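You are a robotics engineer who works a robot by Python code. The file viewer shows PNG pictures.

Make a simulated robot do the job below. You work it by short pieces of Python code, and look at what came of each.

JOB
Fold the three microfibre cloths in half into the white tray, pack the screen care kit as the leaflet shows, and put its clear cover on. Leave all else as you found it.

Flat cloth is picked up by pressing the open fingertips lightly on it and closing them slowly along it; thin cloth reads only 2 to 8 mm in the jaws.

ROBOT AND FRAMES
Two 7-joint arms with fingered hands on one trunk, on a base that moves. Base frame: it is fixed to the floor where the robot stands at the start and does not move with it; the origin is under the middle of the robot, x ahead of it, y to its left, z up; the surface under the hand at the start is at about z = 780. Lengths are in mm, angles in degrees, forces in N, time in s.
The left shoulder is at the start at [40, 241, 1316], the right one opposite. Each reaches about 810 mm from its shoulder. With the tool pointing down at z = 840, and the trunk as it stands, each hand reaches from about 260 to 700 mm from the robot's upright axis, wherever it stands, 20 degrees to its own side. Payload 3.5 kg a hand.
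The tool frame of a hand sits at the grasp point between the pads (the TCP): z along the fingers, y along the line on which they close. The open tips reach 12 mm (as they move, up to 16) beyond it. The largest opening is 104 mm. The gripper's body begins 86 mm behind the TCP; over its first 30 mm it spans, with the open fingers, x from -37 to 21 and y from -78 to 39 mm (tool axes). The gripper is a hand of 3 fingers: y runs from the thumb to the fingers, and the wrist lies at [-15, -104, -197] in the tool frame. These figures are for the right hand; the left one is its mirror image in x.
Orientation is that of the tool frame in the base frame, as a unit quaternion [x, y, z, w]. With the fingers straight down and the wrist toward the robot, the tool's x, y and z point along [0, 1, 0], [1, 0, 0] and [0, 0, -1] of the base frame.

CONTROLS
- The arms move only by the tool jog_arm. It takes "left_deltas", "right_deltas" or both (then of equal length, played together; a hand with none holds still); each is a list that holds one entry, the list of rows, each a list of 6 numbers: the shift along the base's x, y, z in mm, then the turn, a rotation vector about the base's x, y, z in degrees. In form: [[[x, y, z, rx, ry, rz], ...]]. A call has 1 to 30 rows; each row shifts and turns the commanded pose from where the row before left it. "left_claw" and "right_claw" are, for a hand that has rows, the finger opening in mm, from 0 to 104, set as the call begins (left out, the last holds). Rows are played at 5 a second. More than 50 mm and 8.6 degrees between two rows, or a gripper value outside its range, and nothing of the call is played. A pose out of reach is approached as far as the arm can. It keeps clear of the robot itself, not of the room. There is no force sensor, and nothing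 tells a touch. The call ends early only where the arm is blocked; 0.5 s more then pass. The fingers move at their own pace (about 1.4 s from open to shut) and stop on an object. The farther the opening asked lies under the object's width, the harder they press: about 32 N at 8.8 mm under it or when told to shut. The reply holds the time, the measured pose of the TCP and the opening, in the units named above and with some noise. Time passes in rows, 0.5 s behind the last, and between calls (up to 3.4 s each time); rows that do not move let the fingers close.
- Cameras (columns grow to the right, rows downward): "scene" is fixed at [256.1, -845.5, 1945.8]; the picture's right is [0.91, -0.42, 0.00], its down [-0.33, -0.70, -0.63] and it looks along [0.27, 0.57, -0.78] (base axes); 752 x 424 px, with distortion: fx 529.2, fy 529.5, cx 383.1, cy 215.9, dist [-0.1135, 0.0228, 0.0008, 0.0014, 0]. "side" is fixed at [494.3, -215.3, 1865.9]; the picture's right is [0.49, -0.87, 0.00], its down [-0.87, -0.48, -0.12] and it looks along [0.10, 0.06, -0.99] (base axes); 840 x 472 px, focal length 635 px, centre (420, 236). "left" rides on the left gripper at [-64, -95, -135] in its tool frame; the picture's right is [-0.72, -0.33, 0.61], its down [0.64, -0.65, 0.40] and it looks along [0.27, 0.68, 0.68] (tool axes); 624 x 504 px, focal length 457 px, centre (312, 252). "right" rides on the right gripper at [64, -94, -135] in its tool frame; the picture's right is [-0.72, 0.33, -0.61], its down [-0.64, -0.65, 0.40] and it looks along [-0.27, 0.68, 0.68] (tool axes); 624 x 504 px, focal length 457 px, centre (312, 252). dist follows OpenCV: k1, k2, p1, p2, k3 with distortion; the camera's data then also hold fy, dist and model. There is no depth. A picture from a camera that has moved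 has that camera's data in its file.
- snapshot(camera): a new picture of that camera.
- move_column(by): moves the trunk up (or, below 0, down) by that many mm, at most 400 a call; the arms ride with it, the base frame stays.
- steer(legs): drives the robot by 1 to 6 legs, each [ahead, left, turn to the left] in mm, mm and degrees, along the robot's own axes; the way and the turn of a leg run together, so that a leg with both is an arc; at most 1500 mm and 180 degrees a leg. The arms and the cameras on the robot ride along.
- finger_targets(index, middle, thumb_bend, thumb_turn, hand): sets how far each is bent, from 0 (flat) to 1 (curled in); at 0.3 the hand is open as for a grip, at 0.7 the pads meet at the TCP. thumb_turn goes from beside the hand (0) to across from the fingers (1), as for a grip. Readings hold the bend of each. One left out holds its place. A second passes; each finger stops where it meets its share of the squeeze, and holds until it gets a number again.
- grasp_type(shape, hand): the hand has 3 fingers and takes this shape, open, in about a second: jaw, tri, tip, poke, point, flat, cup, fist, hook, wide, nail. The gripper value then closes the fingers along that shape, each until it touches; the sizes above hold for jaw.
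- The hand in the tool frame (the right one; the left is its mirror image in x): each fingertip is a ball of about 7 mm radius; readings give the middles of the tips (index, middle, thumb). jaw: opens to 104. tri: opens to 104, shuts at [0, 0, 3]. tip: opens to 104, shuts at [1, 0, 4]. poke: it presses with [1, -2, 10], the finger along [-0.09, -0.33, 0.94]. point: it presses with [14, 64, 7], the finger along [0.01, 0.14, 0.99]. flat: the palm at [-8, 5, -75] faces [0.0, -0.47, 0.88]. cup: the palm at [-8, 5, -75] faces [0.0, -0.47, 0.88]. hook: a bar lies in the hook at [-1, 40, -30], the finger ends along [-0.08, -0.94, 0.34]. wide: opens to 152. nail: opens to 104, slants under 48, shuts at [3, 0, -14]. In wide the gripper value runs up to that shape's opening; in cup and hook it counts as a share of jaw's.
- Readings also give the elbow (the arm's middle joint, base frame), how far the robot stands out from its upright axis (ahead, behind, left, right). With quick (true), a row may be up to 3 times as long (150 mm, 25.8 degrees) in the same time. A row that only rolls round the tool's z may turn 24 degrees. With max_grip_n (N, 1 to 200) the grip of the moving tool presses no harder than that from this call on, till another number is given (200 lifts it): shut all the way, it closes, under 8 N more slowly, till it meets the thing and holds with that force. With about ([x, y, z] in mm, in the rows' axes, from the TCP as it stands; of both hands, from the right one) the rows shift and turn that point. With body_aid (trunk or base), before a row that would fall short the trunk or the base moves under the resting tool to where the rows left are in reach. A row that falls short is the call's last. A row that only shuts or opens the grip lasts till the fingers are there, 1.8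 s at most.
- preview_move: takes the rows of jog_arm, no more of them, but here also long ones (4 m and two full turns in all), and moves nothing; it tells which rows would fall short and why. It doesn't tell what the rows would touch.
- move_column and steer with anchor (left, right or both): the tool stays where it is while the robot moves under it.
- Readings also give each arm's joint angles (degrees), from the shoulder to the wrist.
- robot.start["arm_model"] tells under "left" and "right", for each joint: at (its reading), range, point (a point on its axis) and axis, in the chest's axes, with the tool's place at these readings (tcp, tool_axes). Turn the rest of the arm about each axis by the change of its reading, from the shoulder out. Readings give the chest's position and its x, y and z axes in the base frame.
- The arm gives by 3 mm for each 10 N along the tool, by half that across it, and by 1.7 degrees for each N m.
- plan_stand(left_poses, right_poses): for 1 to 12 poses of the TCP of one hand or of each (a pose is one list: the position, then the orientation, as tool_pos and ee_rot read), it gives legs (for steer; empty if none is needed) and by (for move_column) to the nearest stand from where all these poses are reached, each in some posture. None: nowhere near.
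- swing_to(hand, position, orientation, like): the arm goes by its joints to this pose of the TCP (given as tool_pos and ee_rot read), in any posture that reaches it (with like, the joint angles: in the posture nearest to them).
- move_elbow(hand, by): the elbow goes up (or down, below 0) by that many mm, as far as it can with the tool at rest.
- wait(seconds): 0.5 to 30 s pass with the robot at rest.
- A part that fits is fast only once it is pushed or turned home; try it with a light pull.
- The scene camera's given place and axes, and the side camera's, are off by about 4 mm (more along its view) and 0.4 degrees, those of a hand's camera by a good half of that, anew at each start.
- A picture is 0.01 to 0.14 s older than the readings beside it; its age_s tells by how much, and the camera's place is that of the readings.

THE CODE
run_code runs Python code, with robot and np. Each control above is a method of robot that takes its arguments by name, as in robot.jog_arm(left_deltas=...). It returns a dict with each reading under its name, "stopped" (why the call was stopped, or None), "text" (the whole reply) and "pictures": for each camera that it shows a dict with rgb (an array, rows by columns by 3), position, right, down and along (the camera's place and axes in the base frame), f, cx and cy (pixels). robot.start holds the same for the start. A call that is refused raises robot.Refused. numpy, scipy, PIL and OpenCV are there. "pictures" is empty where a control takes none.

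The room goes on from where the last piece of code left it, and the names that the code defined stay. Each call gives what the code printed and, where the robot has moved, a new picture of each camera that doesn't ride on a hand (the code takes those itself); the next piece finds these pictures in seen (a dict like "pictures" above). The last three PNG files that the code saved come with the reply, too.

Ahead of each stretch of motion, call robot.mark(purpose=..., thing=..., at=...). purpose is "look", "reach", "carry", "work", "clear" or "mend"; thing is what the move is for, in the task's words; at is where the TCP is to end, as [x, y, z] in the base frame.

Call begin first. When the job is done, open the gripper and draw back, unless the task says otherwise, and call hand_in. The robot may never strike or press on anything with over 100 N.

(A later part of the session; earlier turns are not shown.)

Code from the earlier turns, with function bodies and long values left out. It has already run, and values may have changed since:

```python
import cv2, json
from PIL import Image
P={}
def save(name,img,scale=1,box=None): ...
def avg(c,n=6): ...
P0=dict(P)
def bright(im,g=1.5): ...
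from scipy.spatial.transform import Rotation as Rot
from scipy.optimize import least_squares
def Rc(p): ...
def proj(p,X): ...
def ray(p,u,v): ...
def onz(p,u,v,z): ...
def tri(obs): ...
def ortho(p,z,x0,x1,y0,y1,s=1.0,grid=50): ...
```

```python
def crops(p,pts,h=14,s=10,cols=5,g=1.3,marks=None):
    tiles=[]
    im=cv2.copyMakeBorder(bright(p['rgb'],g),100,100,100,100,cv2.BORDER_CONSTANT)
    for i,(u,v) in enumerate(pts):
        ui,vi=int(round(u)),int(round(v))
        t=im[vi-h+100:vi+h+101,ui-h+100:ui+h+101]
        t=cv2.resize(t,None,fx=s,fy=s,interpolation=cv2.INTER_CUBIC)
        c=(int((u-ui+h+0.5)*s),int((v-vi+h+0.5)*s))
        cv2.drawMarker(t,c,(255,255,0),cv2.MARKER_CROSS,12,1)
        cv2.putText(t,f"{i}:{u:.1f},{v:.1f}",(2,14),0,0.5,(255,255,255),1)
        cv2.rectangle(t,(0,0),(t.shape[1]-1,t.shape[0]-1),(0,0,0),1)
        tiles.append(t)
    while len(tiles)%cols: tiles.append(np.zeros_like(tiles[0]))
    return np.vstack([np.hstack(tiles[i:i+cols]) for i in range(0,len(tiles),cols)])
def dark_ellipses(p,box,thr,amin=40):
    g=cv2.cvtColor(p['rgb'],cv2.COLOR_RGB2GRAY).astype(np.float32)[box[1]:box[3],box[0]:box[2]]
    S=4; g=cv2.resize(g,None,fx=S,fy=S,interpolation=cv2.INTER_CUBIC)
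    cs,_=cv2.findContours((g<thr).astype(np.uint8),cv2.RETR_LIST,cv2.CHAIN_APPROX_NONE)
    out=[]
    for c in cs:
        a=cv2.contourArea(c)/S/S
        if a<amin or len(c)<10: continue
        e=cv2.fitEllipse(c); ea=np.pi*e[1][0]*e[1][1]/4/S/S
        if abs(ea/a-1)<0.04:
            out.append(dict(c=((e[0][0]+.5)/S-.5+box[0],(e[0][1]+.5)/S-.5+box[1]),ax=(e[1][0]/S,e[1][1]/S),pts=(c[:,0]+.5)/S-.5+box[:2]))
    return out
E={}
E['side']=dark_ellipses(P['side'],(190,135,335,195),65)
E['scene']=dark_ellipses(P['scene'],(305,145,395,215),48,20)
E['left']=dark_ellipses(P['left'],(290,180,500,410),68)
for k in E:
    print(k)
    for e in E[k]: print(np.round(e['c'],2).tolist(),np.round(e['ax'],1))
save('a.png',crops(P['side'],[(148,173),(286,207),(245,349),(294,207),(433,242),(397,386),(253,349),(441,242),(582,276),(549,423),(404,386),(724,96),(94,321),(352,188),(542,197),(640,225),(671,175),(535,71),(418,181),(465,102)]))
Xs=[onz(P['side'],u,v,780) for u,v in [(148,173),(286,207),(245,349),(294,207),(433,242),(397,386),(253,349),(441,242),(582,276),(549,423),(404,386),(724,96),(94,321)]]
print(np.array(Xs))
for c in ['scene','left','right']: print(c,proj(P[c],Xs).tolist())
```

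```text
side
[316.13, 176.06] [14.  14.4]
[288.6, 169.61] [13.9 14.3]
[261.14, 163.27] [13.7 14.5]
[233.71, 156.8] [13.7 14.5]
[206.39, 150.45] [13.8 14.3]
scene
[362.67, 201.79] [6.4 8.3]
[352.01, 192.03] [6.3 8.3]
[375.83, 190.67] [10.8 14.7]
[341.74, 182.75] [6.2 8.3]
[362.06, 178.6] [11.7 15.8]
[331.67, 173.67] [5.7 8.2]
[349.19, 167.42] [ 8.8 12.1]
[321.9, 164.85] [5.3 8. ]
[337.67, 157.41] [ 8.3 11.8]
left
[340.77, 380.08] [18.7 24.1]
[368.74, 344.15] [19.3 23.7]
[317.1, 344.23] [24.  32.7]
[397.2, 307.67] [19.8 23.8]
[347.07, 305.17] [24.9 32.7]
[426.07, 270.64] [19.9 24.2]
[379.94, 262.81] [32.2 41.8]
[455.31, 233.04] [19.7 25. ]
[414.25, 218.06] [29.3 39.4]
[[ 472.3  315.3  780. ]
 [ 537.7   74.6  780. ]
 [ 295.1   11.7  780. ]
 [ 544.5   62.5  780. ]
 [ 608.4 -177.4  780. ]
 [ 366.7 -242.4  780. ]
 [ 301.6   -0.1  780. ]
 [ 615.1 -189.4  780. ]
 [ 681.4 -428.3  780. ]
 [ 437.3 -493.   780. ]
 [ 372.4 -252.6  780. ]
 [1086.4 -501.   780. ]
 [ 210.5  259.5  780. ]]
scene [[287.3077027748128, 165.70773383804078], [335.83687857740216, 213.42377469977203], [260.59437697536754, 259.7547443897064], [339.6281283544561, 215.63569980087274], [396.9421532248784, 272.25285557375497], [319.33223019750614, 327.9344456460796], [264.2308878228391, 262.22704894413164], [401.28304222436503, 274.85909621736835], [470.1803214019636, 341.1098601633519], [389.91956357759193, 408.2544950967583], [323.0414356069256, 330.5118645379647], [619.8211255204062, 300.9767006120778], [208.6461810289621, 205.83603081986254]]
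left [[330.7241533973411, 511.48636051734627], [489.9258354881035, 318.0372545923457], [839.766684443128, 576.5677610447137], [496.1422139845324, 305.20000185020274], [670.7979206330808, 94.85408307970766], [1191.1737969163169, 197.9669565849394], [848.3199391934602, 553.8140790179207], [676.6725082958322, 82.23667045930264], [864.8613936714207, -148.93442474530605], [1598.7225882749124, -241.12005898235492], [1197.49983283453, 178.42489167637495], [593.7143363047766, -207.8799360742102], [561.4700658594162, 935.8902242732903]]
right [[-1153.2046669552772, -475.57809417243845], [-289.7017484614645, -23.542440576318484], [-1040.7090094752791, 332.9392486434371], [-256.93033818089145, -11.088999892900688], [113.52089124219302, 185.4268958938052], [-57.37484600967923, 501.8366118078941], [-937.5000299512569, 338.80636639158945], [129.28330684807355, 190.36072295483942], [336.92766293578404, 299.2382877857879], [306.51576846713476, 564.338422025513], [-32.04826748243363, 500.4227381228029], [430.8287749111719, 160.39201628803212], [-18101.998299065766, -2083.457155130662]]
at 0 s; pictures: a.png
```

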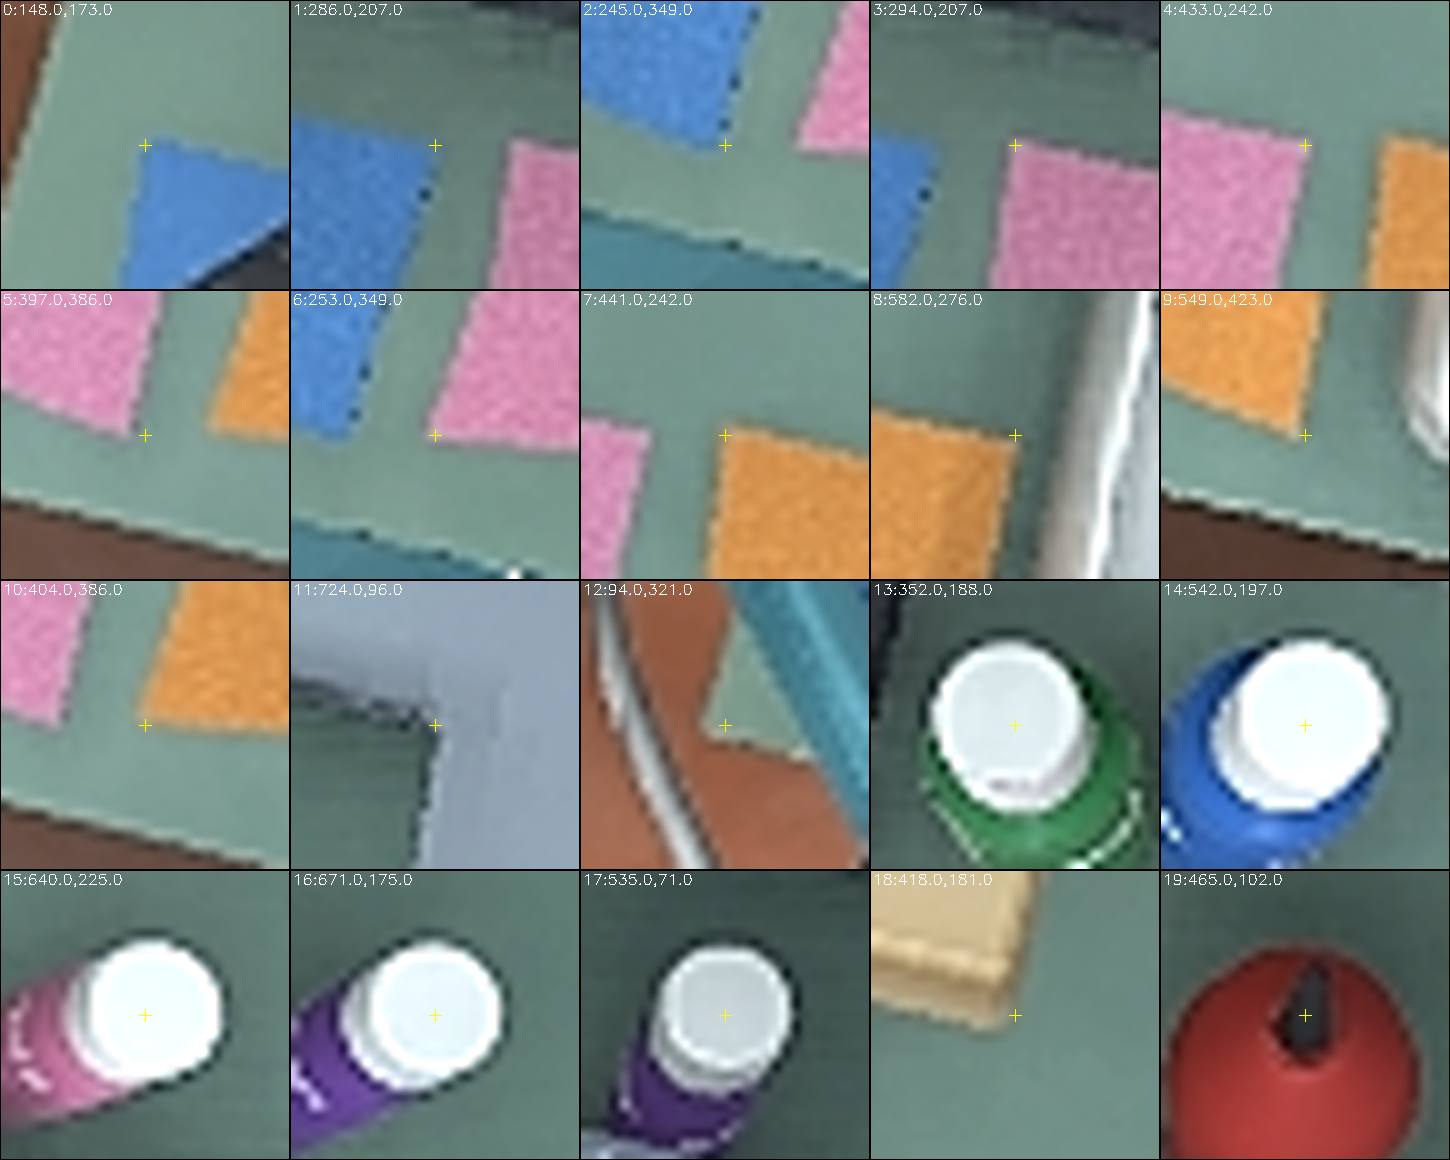

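```python
save('a.png',crops(P['scene'],[(287,163),(337,211),(212,205),(342,213),(398,270),(321,326),(219,204),(403,272),(391,406),(324,329),(621,300),(375,207),(472,267),(522,317),(557,303),(510,214),(388,86),(463,203),(470,186),(400,210),(325,127),(458,228),(490,203),(566,265),(535,293),(529,313),(454,253),(465,121),(418,212),(464,181)],cols=6,s=9))
save('b.png',crops(P['left'],[(487,311),(493,297),(492,149),(443,3),(388,51),(490,95),(457,134),(514,234),(551,30),(420,186)]))
save('c.png',crops(P['right'],[(125,182),(141,185),(344,295),(329,141),(303,17),(214,107),(432,113),(235,53),(359,52),(394,83),(346,67),(380,98)],cols=6,s=9))
```

```text
at 0 s; pictures: a.png, b.png, c.png
```

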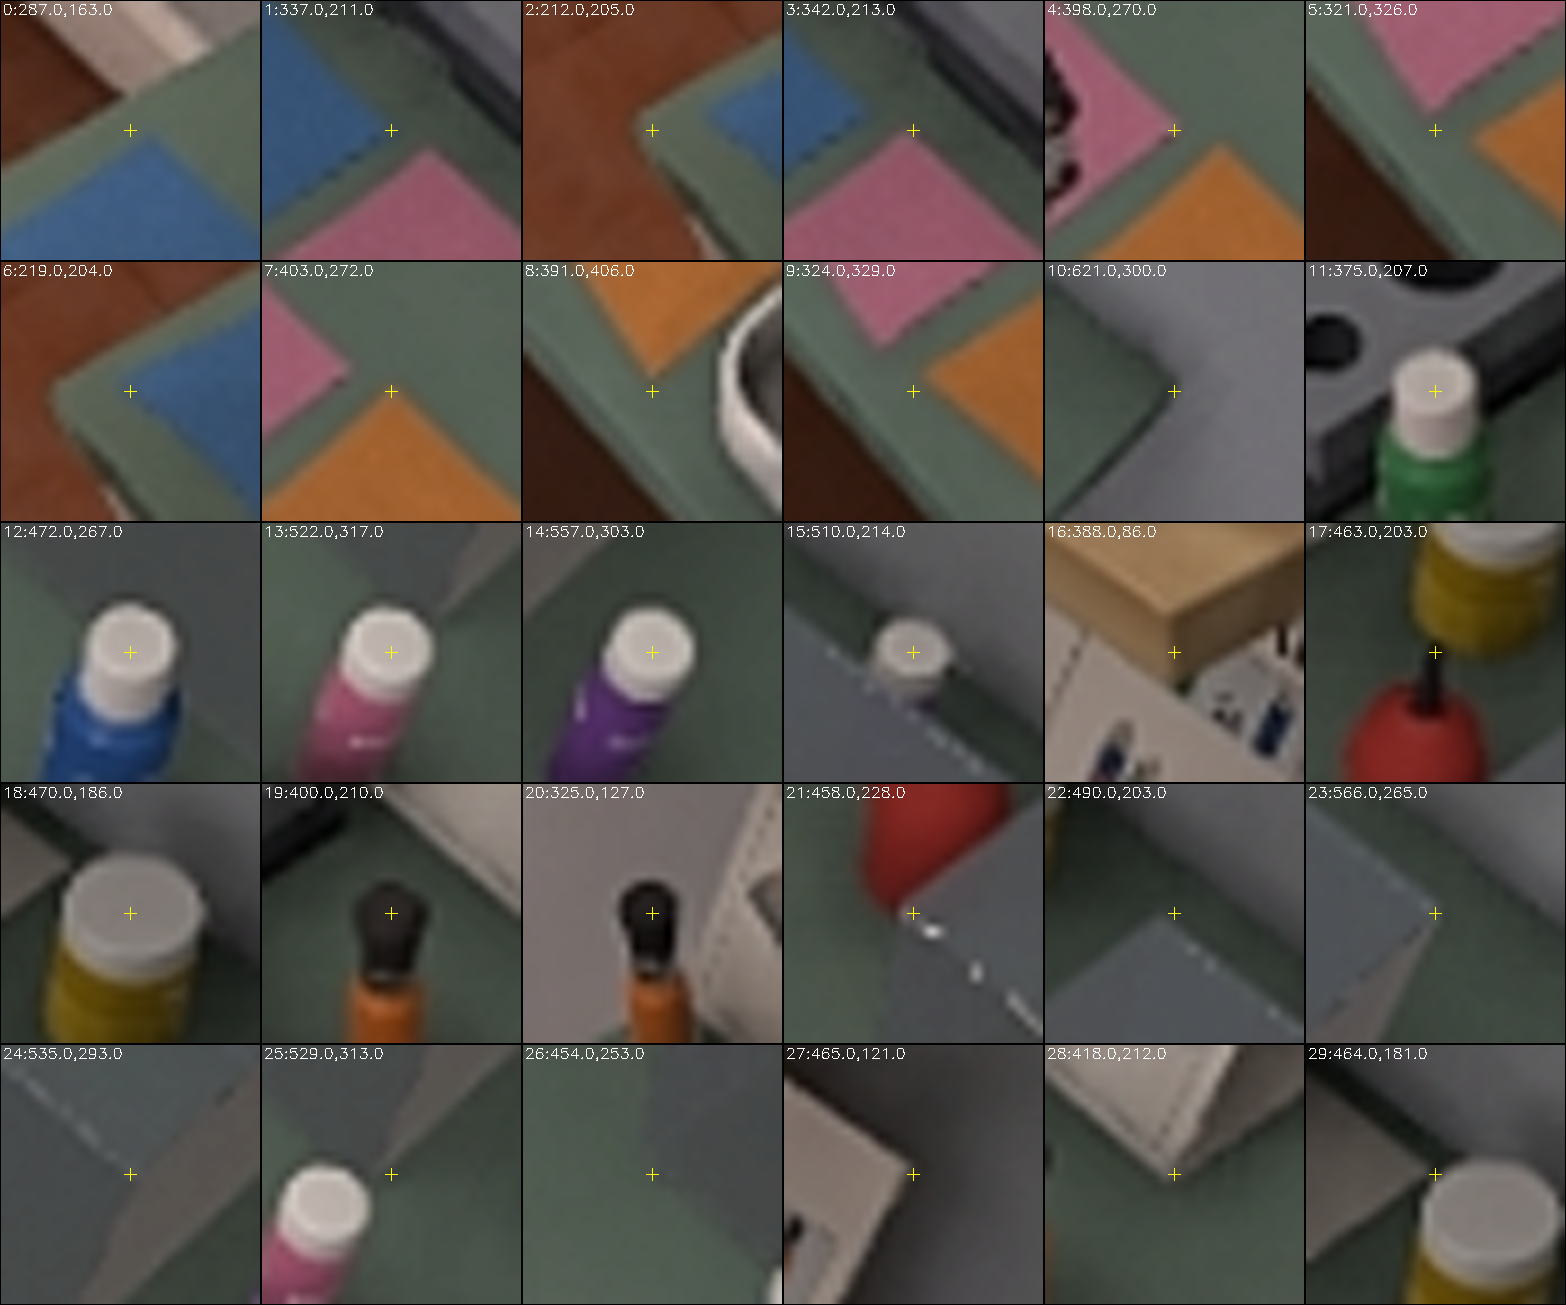

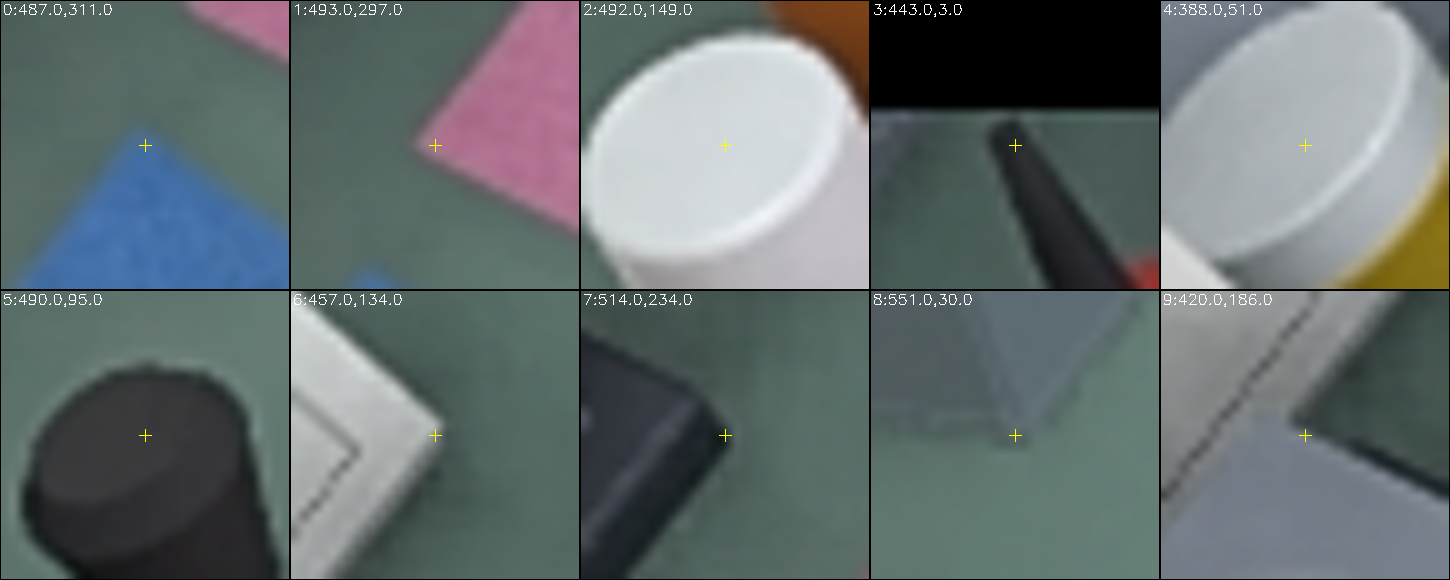

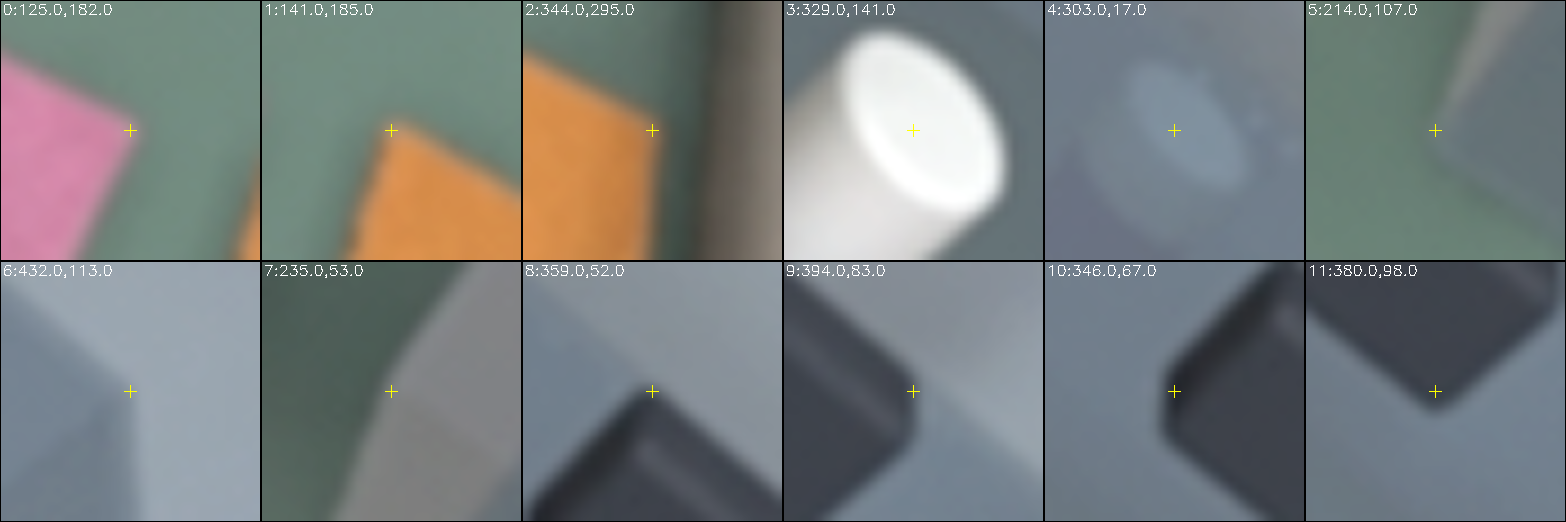

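```python
OB={'side':dict(bFL=(148.0,172.2),bFR=(286.3,206.9),bNR=(244.3,350.0),pFL=(293.8,206.4),pFR=(433.5,241.8),pNR=(395.4,386.4),pNL=(252.0,349.0),oFL=(441.0,240.9),oFR=(582.2,276.6),oNR=(548.5,423.4),oNL=(403.0,385.7),tFR=(724.5,95.5),tNL=(91.8,322),green=(351.2,187.0),blue=(542.9,195.8),pink=(641.0,224.4),pur1=(671.1,174.4),pur2=(535.2,70.5),shT=(417.8,177.2),shB=(416.7,182.5),blow=(466.0,96.8),
 f5=(316.13,176.06),f4=(288.6,169.61),f3=(261.14,163.27),f2=(233.71,156.8),f1=(206.39,150.45),cTFL=(504,79.5),cTFR=(660,114.7),cTNL=(487.3,150.5),cTNR=(647,186),cBNL=(481.7,165),cBNR=(625.5,198.5)),
'scene':dict(bFL=(288.8,163.3),bFR=(337.0,211.0),tNL=(210,204.5),pFL=(341.2,212.9),pFR=(398.5,269.4),pNR=(320.4,324.6),bNL=(218.5,203.6),oFL=(403.0,271.3),oNR=(391.0,404.6),oNL=(325.0,327.2),tFR=(621.7,299.7),green=(375.0,206.2),blue=(472.1,266.0),pink=(521.8,316.2),pur1=(557.0,302.3),pur2=(510.0,213.4),shT=(387.8,81.8),shB=(388,89.3),blow=(463.0,202.5),jar=(470.3,185.0),br1=(400,209.3),cTNL=(456.7,228.0),cTFL=(489,203.2),cTFR=(566.3,265),cTNR=(535.3,293),cBNR=(528.3,313),cBNL=(453.5,253),lBR=(417.5,212.3),
 f5=(362.67,201.79),f4=(352.01,192.03),f3=(341.74,182.75),f2=(331.67,173.67),f1=(321.9,164.85),k4=(375.83,190.67),k3=(362.06,178.6),k2=(349.19,167.42),k1=(337.67,157.41)),
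'left':dict(bFR=(486.7,309.0),pFL=(491,297),green=(491,149),blow=(442,1),jar=(385.0,49),br1=(489,95),lBR=(458,133.3),cBNL=(551,30.7),f1=(340.77,380.08),f2=(368.74,344.15),f3=(397.2,307.67),f4=(426.07,270.64),f5=(455.31,233.04),k1=(317.1,344.23),k2=(347.07,305.17),k3=(379.94,262.81),k4=(414.25,218.06)),
'right':dict(pFR=(126,181.8),oFL=(141,183.8),oFR=(344.8,294.3),blue=(330.2,140),pur2=(304.5,16.5),cBNL=(213.8,108),cTFR=(432,112.7),cTNL=(235,52.5))}
def adj(p,d):
    # d: shift and turn (deg) in the camera's own axes
    q=dict(p); R=Rc(p); R2=Rot.from_rotvec(np.radians(d[3:])).as_matrix().T@R
    q['position']=p['position']+d[:3]@R; q['right'],q['down'],q['along']=R2; return q
cams=['side','scene','left','right']
names=sorted({k for c in OB for k in OB[c]})
flat=[n for n in names if n in 'bFL bFR bNR bNL pFL pFR pNR pNL oFL oFR oNR oNL'.split()]
X0={}
for n in names:
    o=[(P0[c],*OB[c][n]) for c in cams if n in OB[c]]
    X0[n]=tri(o)[0] if len(o)>1 else onz(*o[0],780)
def unpack(x): return {c:x[6*i:6*i+6] for i,c in enumerate(cams)},x[24],{n:x[25+3*i:28+3*i] for i,n in enumerate(names)}
def res(x):
    D,zc,X=unpack(x); r=[]
    for c in cams:
        q=adj(P0[c],D[c]); ks=list(OB[c])
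        w=np.array([0.2 if k[0] in 'fk' else (1.0 if k[0] in 'cstl' else 0.5) for k in ks])[:,None]
        r+=list(((proj(q,[X[k] for k in ks])-np.array([OB[c][k] for k in ks]))/w).ravel())
        r+=list(D[c]/(np.array([3,3,5,.3,.3,.3]) if c in('side','scene') else np.array([1.7,1.7,2.5,.18,.18,.18])))
    r+=[(X[n][2]-zc)/0.5 for n in flat]
    hz=np.mean([X[n][2] for n in names if n[0] in 'fk']); r+=[(X[n][2]-hz)/0.2 for n in names if n[0] in 'fk']
    return np.array(r)
s=least_squares(res,np.concatenate([np.zeros(24),[780]]+[X0[n] for n in names]))
D,zc,X=unpack(s.x); print(s.cost,len(s.fun),len(s.x),zc)
for c in cams: print(c,np.round(D[c],2).tolist())
TH=np.radians(16)
def T(p,th=None):
    th=TH if th is None else th
    p=np.array(p,float); c,s_=np.cos(th),np.sin(th); q=p.copy(); q[...,0]=c*p[...,0]+s_*p[...,1]; q[...,1]=-s_*p[...,0]+c*p[...,1]; return q
def B(p): return T(p,-TH)
for n in names: print(n,X[n],T(X[n]))
def tool(r,h): return np.array(r[h+'_tool_pos'],float),Rot.from_quat(r[h+'_ee_rot'])
def tips(r,h):
    p,R=tool(r,h); return p+R.apply(np.array(r[h+'_fingertips']))
tp=np.vstack([tips(robot.start,'left'),tips(robot.start,'right')])
C={c:adj(P0[c],D[c]) for c in cams}
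save('a.png',np.vstack([crops(C['side'],proj(C['side'],tp),cols=6,s=9),crops(C['scene'],proj(C['scene'],tp),cols=6,s=9)]))
save('b.png',np.vstack([crops(C['left'],proj(C['left'],tp[:3]),cols=3,h=40,s=5),crops(C['right'],proj(C['right'],tp[3:]),cols=3,h=40,s=5)]))
```

```text
59.29770478821857 233 145 783.3979556006907
side [-0.52, -1.16, 1.98, 0.24, 0.34, -0.17]
scene [2.8, -0.68, -0.86, -0.23, 0.04, -0.16]
left [0.44, -0.4, -3.23, 0.07, -0.01, 0.0]
right [-1.3, -0.06, 0.52, -0.12, -0.11, 0.28]
bFL [480.2 310.1 783.4] [547.1 165.7 783.4]
bFR [544.9  70.1 783.4] [543.1 -82.8 783.4]
bNL [240.4 242.  783.4] [297.7 166.3 783.4]
bNR [302.1   7.4 783.4] [292.4 -76.1 783.4]
blow [ 837.  -115.1  876. ] [ 772.8 -341.3  876. ]
blue [ 755.2 -298.9  874. ] [ 643.6 -495.5  874. ]
br1 [674.9 -63.1 870.7] [ 631.4 -246.7  870.7]
cBNL [ 777.4 -187.   779.8] [ 695.8 -394.1  779.8]
cBNR [ 846.  -433.3  787.2] [ 693.8 -649.7  787.2]
cTFL [ 888.8 -154.9  888. ] [ 811.7 -393.9  888. ]
cTFR [ 959.5 -399.1  887.1] [ 812.3 -648.1  887.1]
cTNL [ 782.8 -174.   852. ] [ 704.5 -383.   852. ]
cTNR [ 845.7 -432.8  886.7] [ 693.6 -649.1  886.7]
f1 [560.9 228.3 816.5] [602.1  64.9 816.5]
f2 [574.1 182.6 816.5] [602.2  17.3 816.5]
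f3 [587.2 136.7 816.5] [602.2 -30.5 816.5]
f4 [600.4  90.9 816.6] [602.2 -78.2 816.6]
f5 [613.7  45.  816.6] [ 602.3 -125.9  816.6]
green [619.3 -26.7 873.4] [ 587.9 -196.3  873.4]
jar [906.5 -44.  839.5] [ 859.3 -292.2  839.5]
k1 [614.8 237.4 816.5] [656.4  58.8 816.5]
k2 [630.2 184.1 816.5] [656.6   3.2 816.5]
k3 [646.5 126.7 816.5] [656.4 -56.4 816.5]
k4 [663.7  67.5 816.5] [ 656.6 -118.1  816.5]
lBR [746.8 -33.  786. ] [ 708.8 -237.6  786. ]
oFL [ 624.8 -191.3  783.6] [ 547.9 -356.1  783.6]
oFR [ 688.6 -431.   783.4] [ 543.1 -604.1  783.4]
oNL [ 381.1 -253.9  783.3] [ 296.3 -349.1  783.3]
oNR [ 445.2 -494.   783.4] [ 291.8 -597.5  783.4]
pFL [552.3  59.6 783.3] [547.3 -94.9 783.3]
pFR [ 616.4 -181.2  783.4] [ 542.6 -344.1  783.4]
pNL [309.8  -3.  783.4] [297.  -88.2 783.4]
pNR [ 373.7 -243.2  783.3] [ 292.2 -336.8  783.3]
pink [ 795.8 -459.3  857.7] [ 638.4 -660.9  857.7]
pur1 [ 892.8 -465.   857.7] [ 730.1 -693.   857.7]
pur2 [ 939.4 -190.6  858. ] [ 850.5 -442.2  858. ]
shB [ 587.4 -163.1 1360.7] [ 519.6 -318.7 1360.7]
shT [ 588.2 -163.4 1377.2] [ 520.3 -319.2 1377.2]
tFR [1099.8 -504.3  776.2] [ 918.2 -787.9  776.2]
tNL [214.9 258.4 774.9] [277.8 189.2 774.9]
at 0 s; pictures: a.png, b.png
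```

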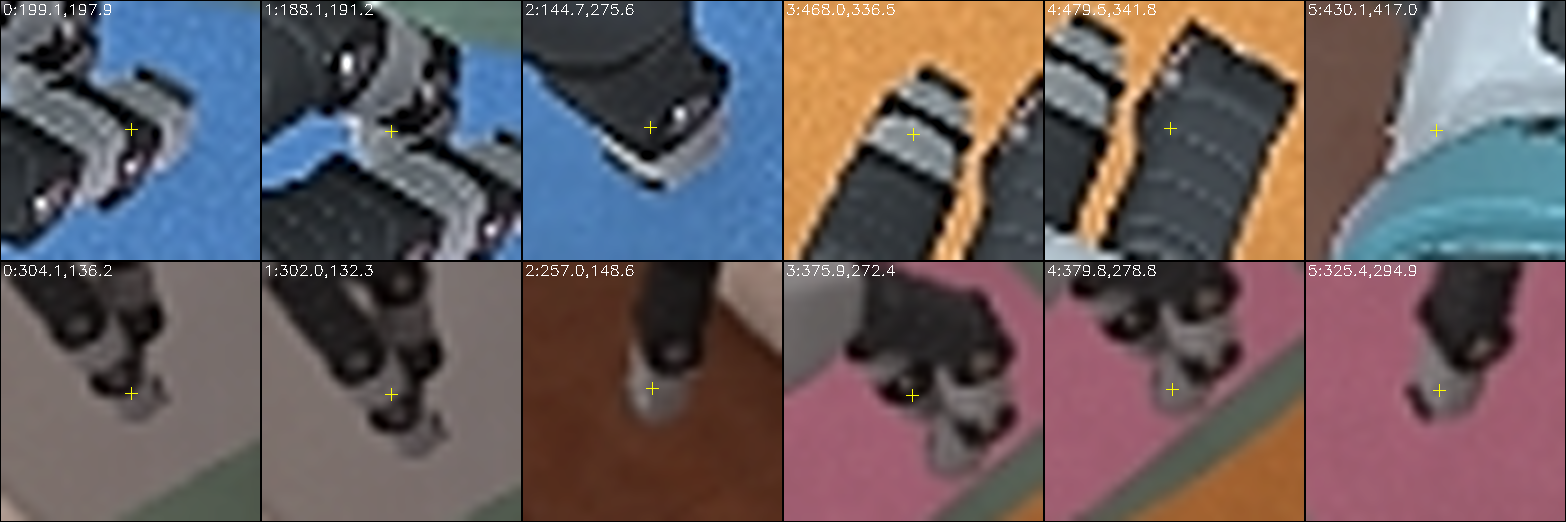

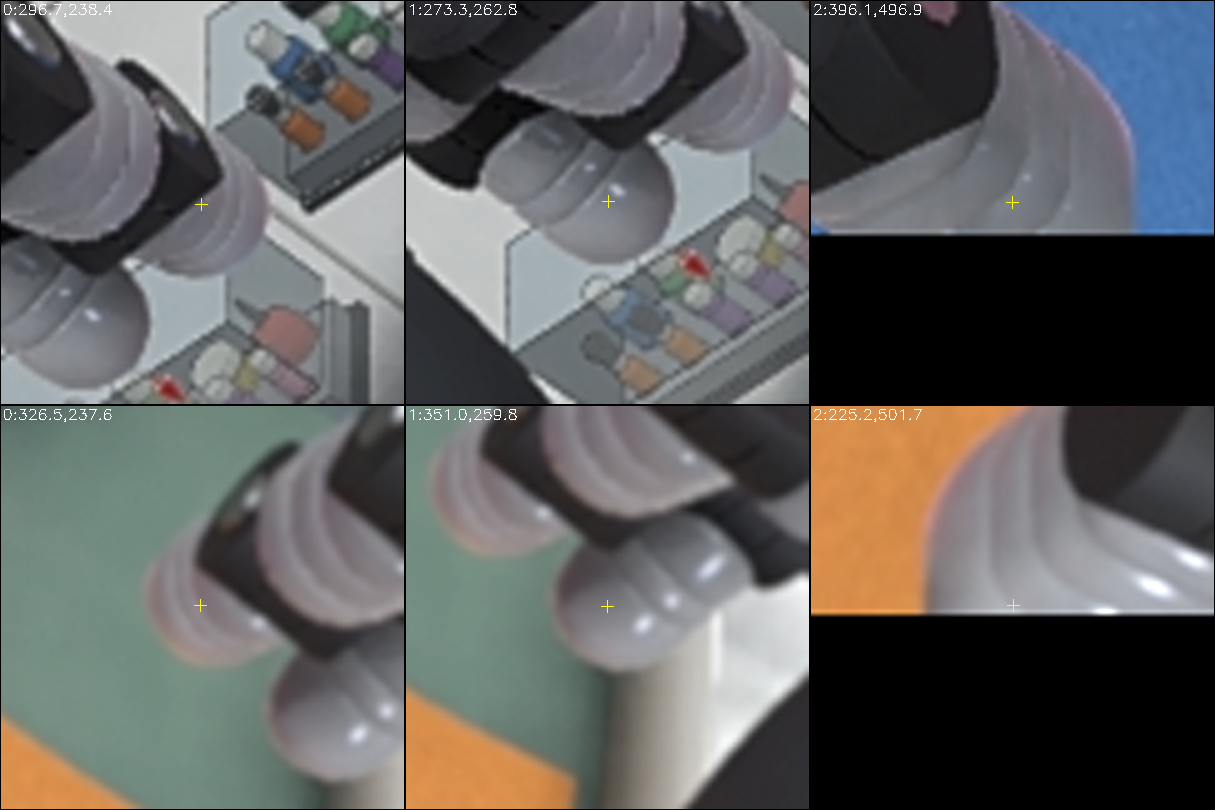

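```python
del OB['right']['cTNL']
TIPOB=[('left',tp[1],(273.9,262.2)),('right',tp[4],(353.4,259.4))]
res0=res
def res1(x):
    D,zc,X=unpack(x)
    r=list(res0(x))
    for c,p3,uv in TIPOB: r+=list((proj(adj(P0[c],D[c]),p3)[0]-uv)/1.5)
    return np.array(r)
s=least_squares(res1,s.x,loss='soft_l1')
D,zc,X=unpack(s.x); print(s.cost,zc)
for c in cams: print(c,np.round(D[c],2).tolist())
for n in names: print(n,X[n],T(X[n]))
C={c:adj(P0[c],D[c]) for c in cams}
save('a.png',bright(P['side']['rgb'],1.8),5,(400,390,720,472))
save('b.png',bright(P['scene']['rgb'],1.8),4,(100,230,440,424))
for uv in [(470,456),(510,458),(518,470)]: print(T(onz(C['side'],*uv,0)),T(onz(C['side'],*uv,40)))
for uv in [(281,389),(336,356)]: print(T(onz(C['scene'],*uv,0)))
for uv in [(340,440),(320,385),(290,367),(240,354),(160,410)]: print(T(onz(C['side'],*uv,250)))
```

```text
15.453206849045701 782.2367989949396
side [0.24, -0.61, 1.95, 0.29, 0.28, -0.13]
scene [2.71, -0.68, -1.06, -0.22, 0.04, -0.14]
left [0.22, -0.15, -3.01, 0.06, -0.03, 0.04]
right [-2.5, 0.15, -0.12, -0.09, -0.1, 0.31]
bFL [480.7 311.4 782.2] [547.9 166.9 782.2]
bFR [545.4  70.8 782.3] [543.8 -82.3 782.3]
bNL [240.5 243.4 782.2] [298.3 167.6 782.2]
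bNR [302.1   8.3 782.2] [292.7 -75.3 782.2]
blow [ 837.3 -114.8  875.4] [ 773.2 -341.2  875.4]
blue [ 755.7 -298.4  873. ] [ 644.1 -495.1  873. ]
br1 [675.3 -62.7 870.1] [ 631.8 -246.4  870.1]
cBNL [ 777.4 -186.2  779.7] [ 696.  -393.2  779.7]
cBNR [ 845.2 -432.8  787.7] [ 693.1 -649.   787.7]
cTFL [ 889.1 -154.8  887.8] [ 812.  -393.9  887.8]
cTFR [ 959.8 -398.9  886.6] [ 812.7 -648.   886.6]
cTNL [ 774.9 -186.7  881.9] [ 693.4 -393.1  881.9]
cTNR [ 845.8 -432.8  886.3] [ 693.7 -649.2  886.3]
f1 [561.3 229.2 815.8] [602.8  65.6 815.8]
f2 [574.5 183.4 815.8] [602.8  17.9 815.8]
f3 [587.7 137.4 815.8] [602.8 -29.9 815.8]
f4 [600.9  91.5 815.8] [602.8 -77.7 815.8]
f5 [614.1  45.5 815.9] [ 602.8 -125.5  815.9]
green [619.6 -26.2 872.8] [ 588.4 -196.   872.8]
jar [907.1 -43.7 838.8] [ 859.9 -292.   838.8]
k1 [615.3 238.4 815.8] [657.2  59.5 815.8]
k2 [630.8 184.9 815.8] [657.3   3.9 815.8]
k3 [647.  127.4 815.8] [657.1 -55.9 815.8]
k4 [664.2  68.1 815.8] [ 657.2 -117.6  815.8]
lBR [747.3 -32.5 785.3] [ 709.4 -237.3  785.3]
oFL [ 625.  -190.4  782.4] [ 548.3 -355.3  782.4]
oFR [ 688.7 -430.7  782.2] [ 543.3 -603.8  782.2]
oNL [ 381.1 -253.4  782.2] [ 296.5 -348.6  782.2]
oNR [ 445.2 -493.7  782.2] [ 291.9 -597.2  782.2]
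pFL [552.8  60.3 782.2] [548.  -94.4 782.2]
pFR [ 616.5 -180.2  782.2] [ 543.  -343.2  782.2]
pNL [309.8  -2.1 782.2] [297.2 -87.4 782.2]
pNR [ 373.8 -242.7  782.2] [ 292.4 -336.3  782.2]
pink [ 795.9 -459.2  857.2] [ 638.5 -660.8  857.2]
pur1 [ 892.9 -464.9  857.3] [ 730.2 -693.1  857.3]
pur2 [ 939.9 -190.   857.4] [ 851.1 -441.7  857.4]
shB [ 587.3 -163.5 1361.1] [ 519.5 -319.1 1361.1]
shT [ 588.2 -163.8 1377.6] [ 520.2 -319.6 1377.6]
tFR [1100.  -504.3  775.6] [ 918.4 -788.   775.6]
tNL [214.9 259.7 773.9] [278.2 190.4 773.9]
[  62.9 -582.3    0. ] [  70.5 -577.2   40. ]
[  83.5 -694.1    0. ] [  90.6 -686.6   40. ]
[  56.5 -723.2    0. ] [  64.3 -715.    40. ]
[200.5 -88.1   0. ]
[ 442.5 -117.7    0. ]
[  74.5 -230.   250. ]
[ 191.8 -149.2  250. ]
[217.4 -65.4 250. ]
[219.8  64.3 250. ]
[ 42.8 220.8 250. ]
at 0 s; pictures: a.png, b.png
```

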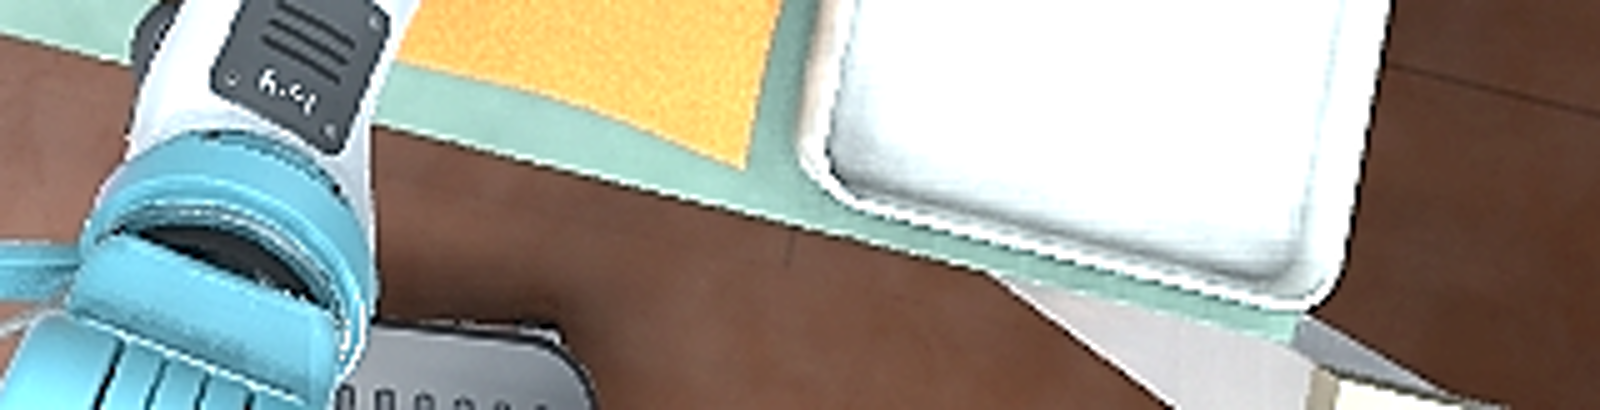

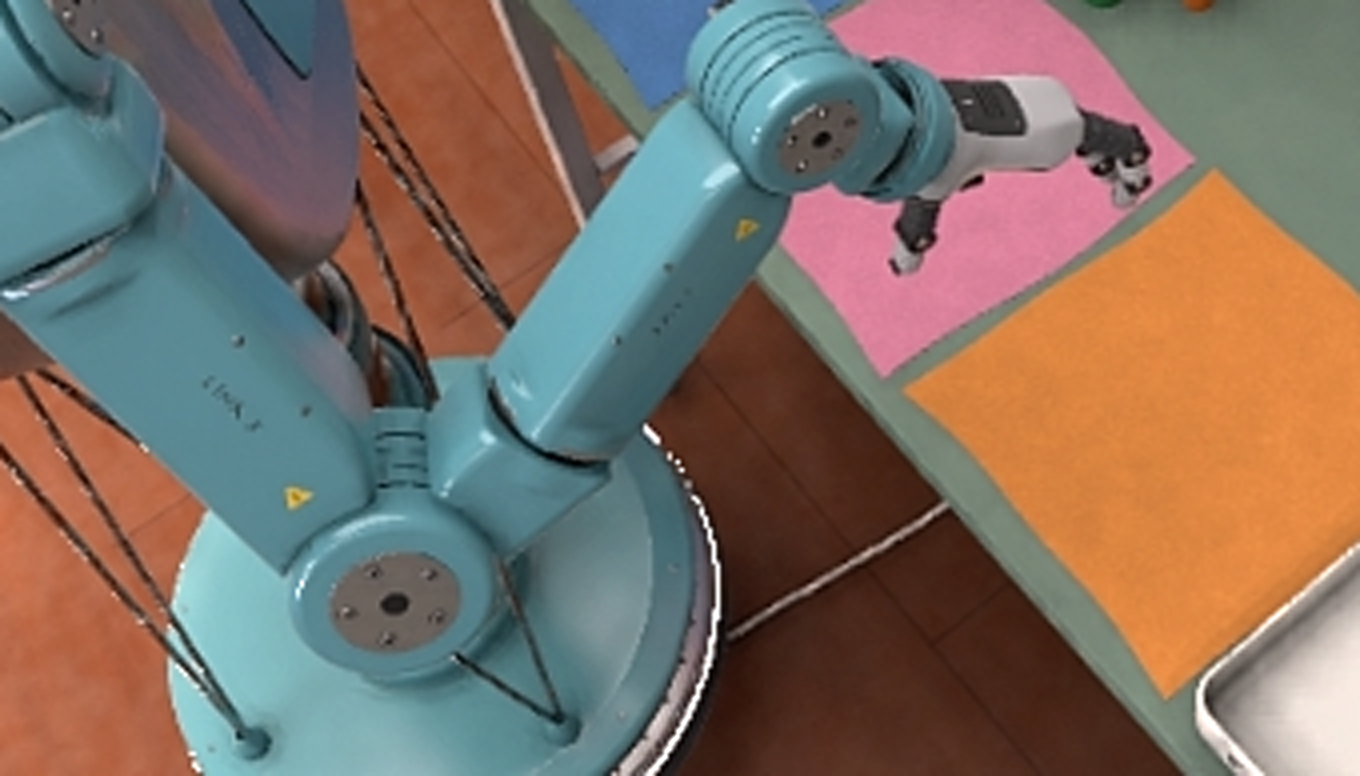

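```python
def orthoT(p,z,u0,u1,v0,v1,s=2.0,grid=20,g=1.0):
    us=np.arange(u1,u0,-1/s); vs=np.arange(v1,v0,-1/s)
    V,U=np.meshgrid(vs,us)
    W=B(np.stack([U.ravel(),V.ravel(),np.full(U.size,float(z))],1))
    uv=proj(p,W).astype(np.float32)
    uv[((W-p['position'])@p['along'])<10]=-100
    im=bright(cv2.remap(p['rgb'],uv[:,0].reshape(U.shape),uv[:,1].reshape(U.shape),cv2.INTER_CUBIC),g)
    if grid:
        ov=im.copy()
        for x in np.arange(np.ceil(u0/grid)*grid,u1,grid):
            r=int(round((u1-x)*s)); cv2.line(ov,(0,r),(im.shape[1],r),(255,255,0),1)
            for q in(im,ov): cv2.putText(q,str(int(x)),(2,r-2),0,0.4,(255,0,0),1)
        for y in np.arange(np.ceil(v0/grid)*grid,v1,grid):
            c=int(round((v1-y)*s)); cv2.line(ov,(c,0),(c,im.shape[0]),(255,255,0),1)
            for q in(im,ov): cv2.putText(q,str(int(y)),(c+2,12),0,0.4,(255,0,0),1)
        im=cv2.addWeighted(im,0.7,ov,0.3,0)
    return im
save('a.png',np.hstack([orthoT(C['side'],815,260,640,-820,-580,2.5),orthoT(C['scene'],815,260,640,-820,-580,2.5)]))
save('b.png',orthoT(C['side'],782,260,600,-640,200,1.8,grid=50))
AM=robot.start['arm_model']
def fk_chest(h,q,allp=False):
    m=AM[h]; M=np.eye(4); pts=[]
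    for i in range(7):
        a=np.array(m['axis'][i],float); a/=np.linalg.norm(a); p=np.array(m['point'][i],float)
        pts.append(M[:3,:3]@p+M[:3,3])
        R=Rot.from_rotvec(a*np.radians(q[i]-m['at'][i])).as_matrix()
        Tm=np.eye(4); Tm[:3,:3]=R; Tm[:3,3]=p-R@p; M=M@Tm
    pos=M[:3,:3]@np.array(m['tcp'])+M[:3,3]; R=M[:3,:3]@np.array(m['tool_axes']).T
    return (pos,R,np.array(pts)) if allp else (pos,R)
def Rtool(yaw,tilt=0,roll=0):
    # yaw: heading of tool y in the table frame; tilt>0: fingers point toward tool +y; roll: about the (level) closing line
    R0=Rot.from_matrix(np.array([[0,1,0],[1,0,0],[0,0,-1.]]).T)
    return Rot.from_euler('z',yaw+np.degrees(TH),degrees=True)*Rot.from_euler('y',-tilt,degrees=True)*Rot.from_euler('x',roll,degrees=True)*R0
def pose(uvz,R): return list(map(float,B(uvz)))+list(map(float,R.as_quat()))
for nm,L,Rr in [('blue',[pose([420,139,795],Rtool(0))],[pose([420,-51,795],Rtool(0))]),
   ('tray',[pose([545,-760,900],Rtool(-90)),pose([545,-660,800],Rtool(-90))],[pose([355,-760,900],Rtool(-90)),pose([355,-660,800],Rtool(-90))]),
   ('pur2',None,[pose([851,-442,850],Rtool(0))]),
   ('pur2b',None,[pose([851,-442,850],Rtool(90,0,20))]),
   ('jar',None,[pose([860,-292,830],Rtool(0,20))])]:
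    kw={}
    if L: kw['left_poses']=L
    if Rr: kw['right_poses']=Rr
    r=robot.plan_stand(**kw); print(nm,r['text'])
print(Rtool(90,0,20).as_matrix())
```

```text
blue legs: []
by: -100.0
tray legs: [[150.0, -300.0, 0.0], [0.0, 0.0, -30.0]]
by: -300.0
pur2 legs: [[225.0, -225.0, 0.0], [0.0, 0.0, 30.0]]
by: -200.0
pur2b legs: [[900.0, -750.0, 0.0], [0.0, 0.0, 90.0]]
by: -100.0
jar legs: [[75.0, -75.0, 0.0], [0.0, 0.0, 30.0]]
by: -300.0
[[-0.9 -0.3 -0.3]
 [-0.3  1.  -0.1]
 [ 0.3 -0.  -0.9]]
at 0 s; pictures: scene, side, a.png, b.png
```

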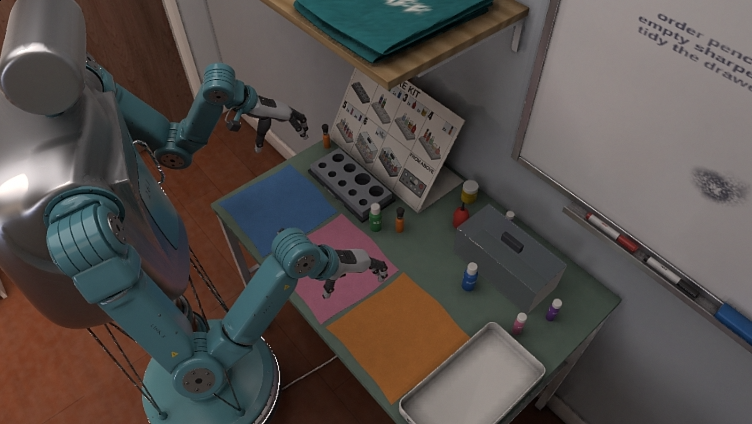

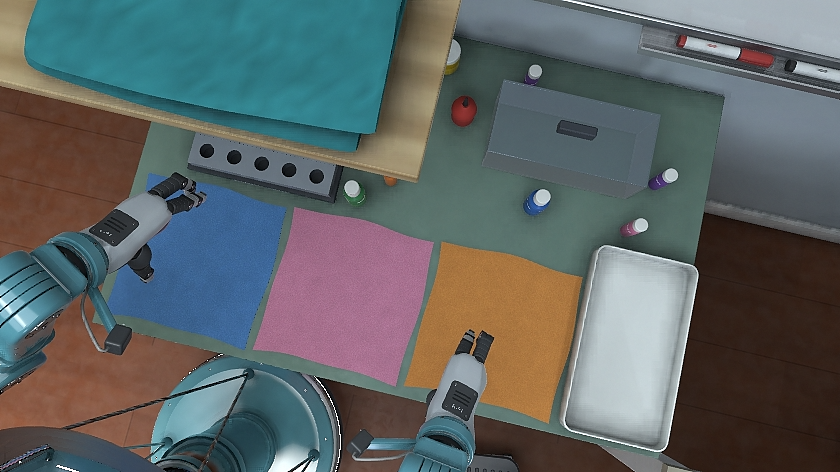

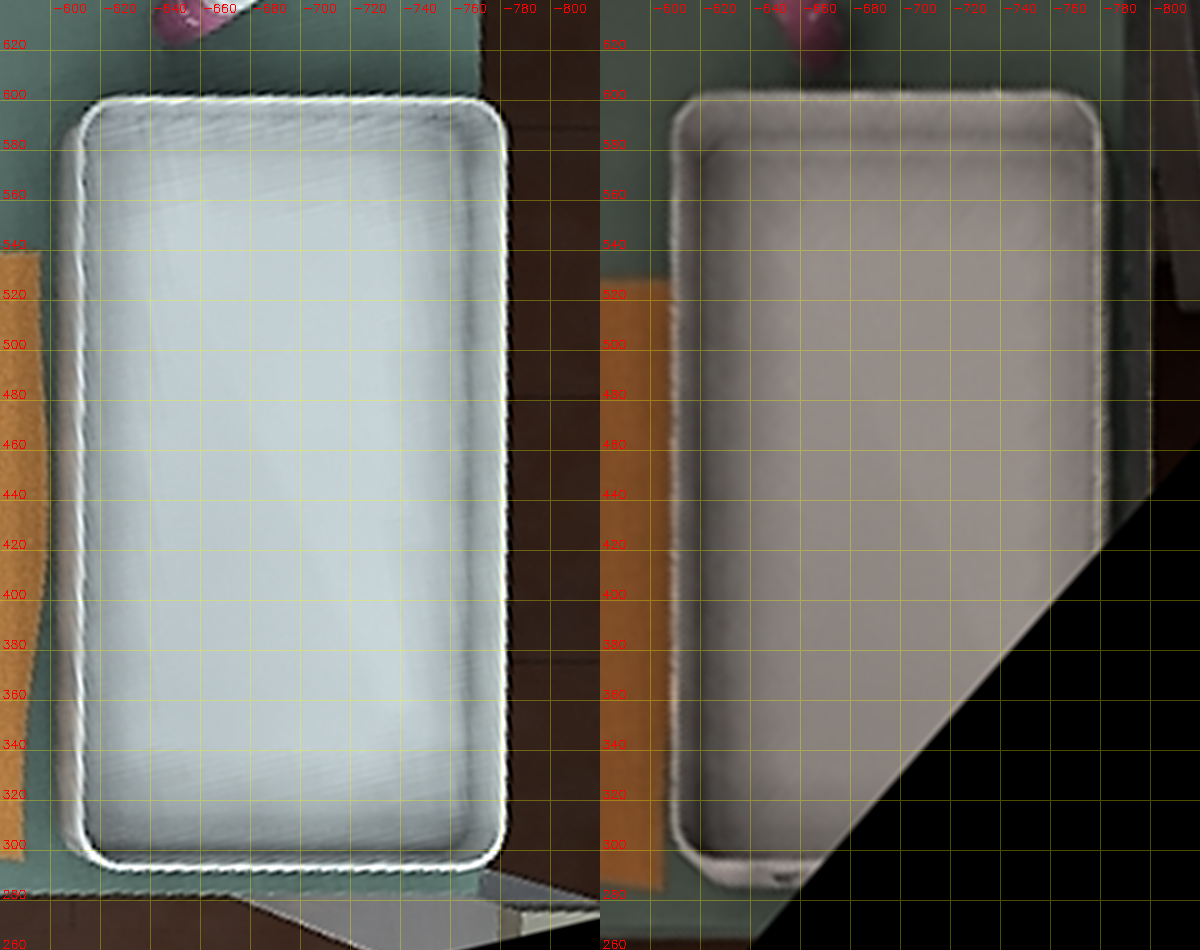

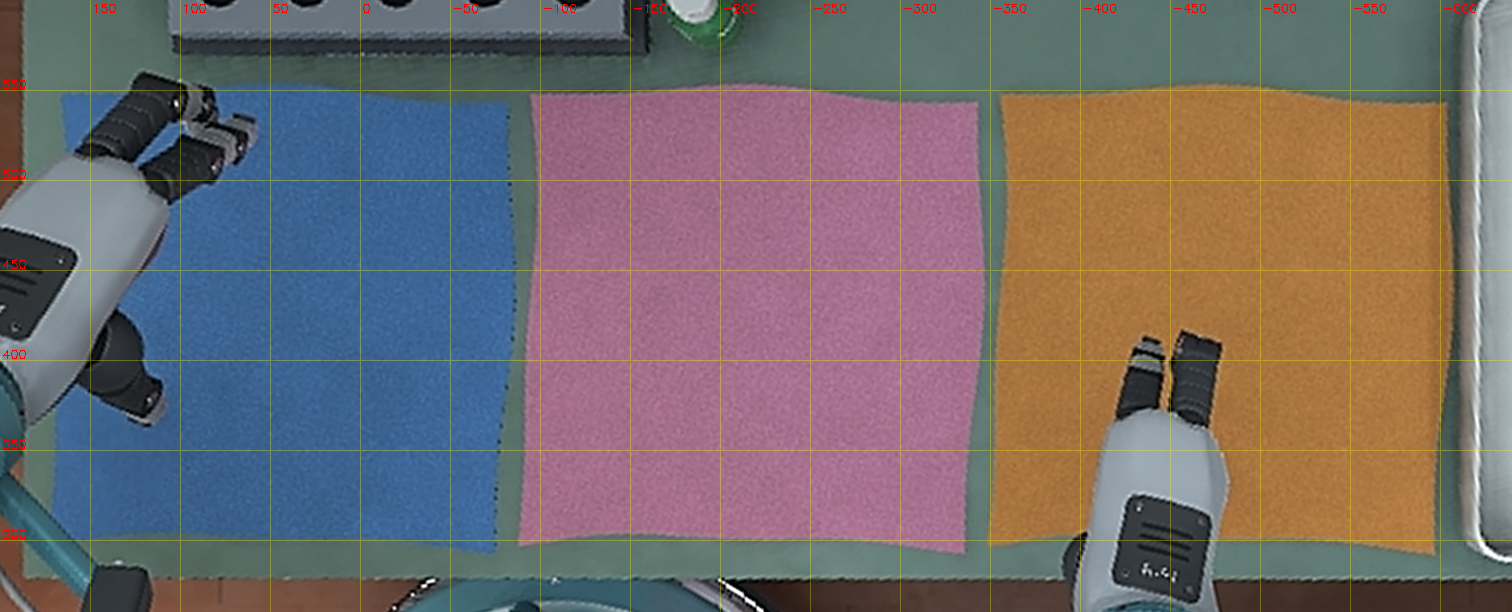

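```python
def rd(n=1):
    rs=[robot.snapshot(camera='side') for i in range(n)]
    return rs
r=robot.snapshot(camera='side'); print(r.keys())
robot.mark(purpose='reach',thing='blue microfibre cloth',at=[float(x) for x in B([423,138,790])])
r=robot.move_column(by=-150)
print(r['text'])
```

```text
dict_keys(['stopped', 'text', 'taken', 'pictures'])
clock: 2.4
left_tool_pos: [431.1, 104.0, 912.7]
left_ee_rot: [0.708, 0.706, -0.01, -0.008]
left_width: 103.6
left_shape: jaw
left_bend: [0.3, 0.3, 0.3, 0.97]
left_fingertips: [[-6.5, 58.3, 2.3], [11.1, 58.8, 4.2], [0.6, -58.7, 2.2]]
left_joint angles: [23.9, -10.5, -22.8, 132.4, -18.8, -115.2, 10.1]
left_elbow: [179.7, 173.0, 884.8]
right_tool_pos: [445.4, -297.2, 851.8]
right_ee_rot: [0.706, 0.708, 0.0, 0.001]
right_width: 103.7
right_shape: jaw
right_bend: [0.3, 0.3, 0.3, 0.97]
right_fingertips: [[6.1, 57.8, 2.9], [-11.0, 59.1, 4.2], [-0.3, -59.3, 2.0]]
right_joint angles: [11.2, 30.5, -0.3, 130.4, 24.3, -91.1, 19.3]
right_elbow: [114.4, -391.6, 904.3]
trunk travel left (down, up): [-261.0, 493.0]
robot x, y, heading: [-0.6, 0.7, 0.1]
stands out: [521.0, 240.0, 302.0, 463.0]
chest position: [56.3, 0.5, 1167.4]
chest axes: [[0.9871, 0.0, -0.16], [0.0, 1.0, -0.0001], [0.16, 0.0001, 0.9871]]
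at 2 s; pictures: scene, side
```

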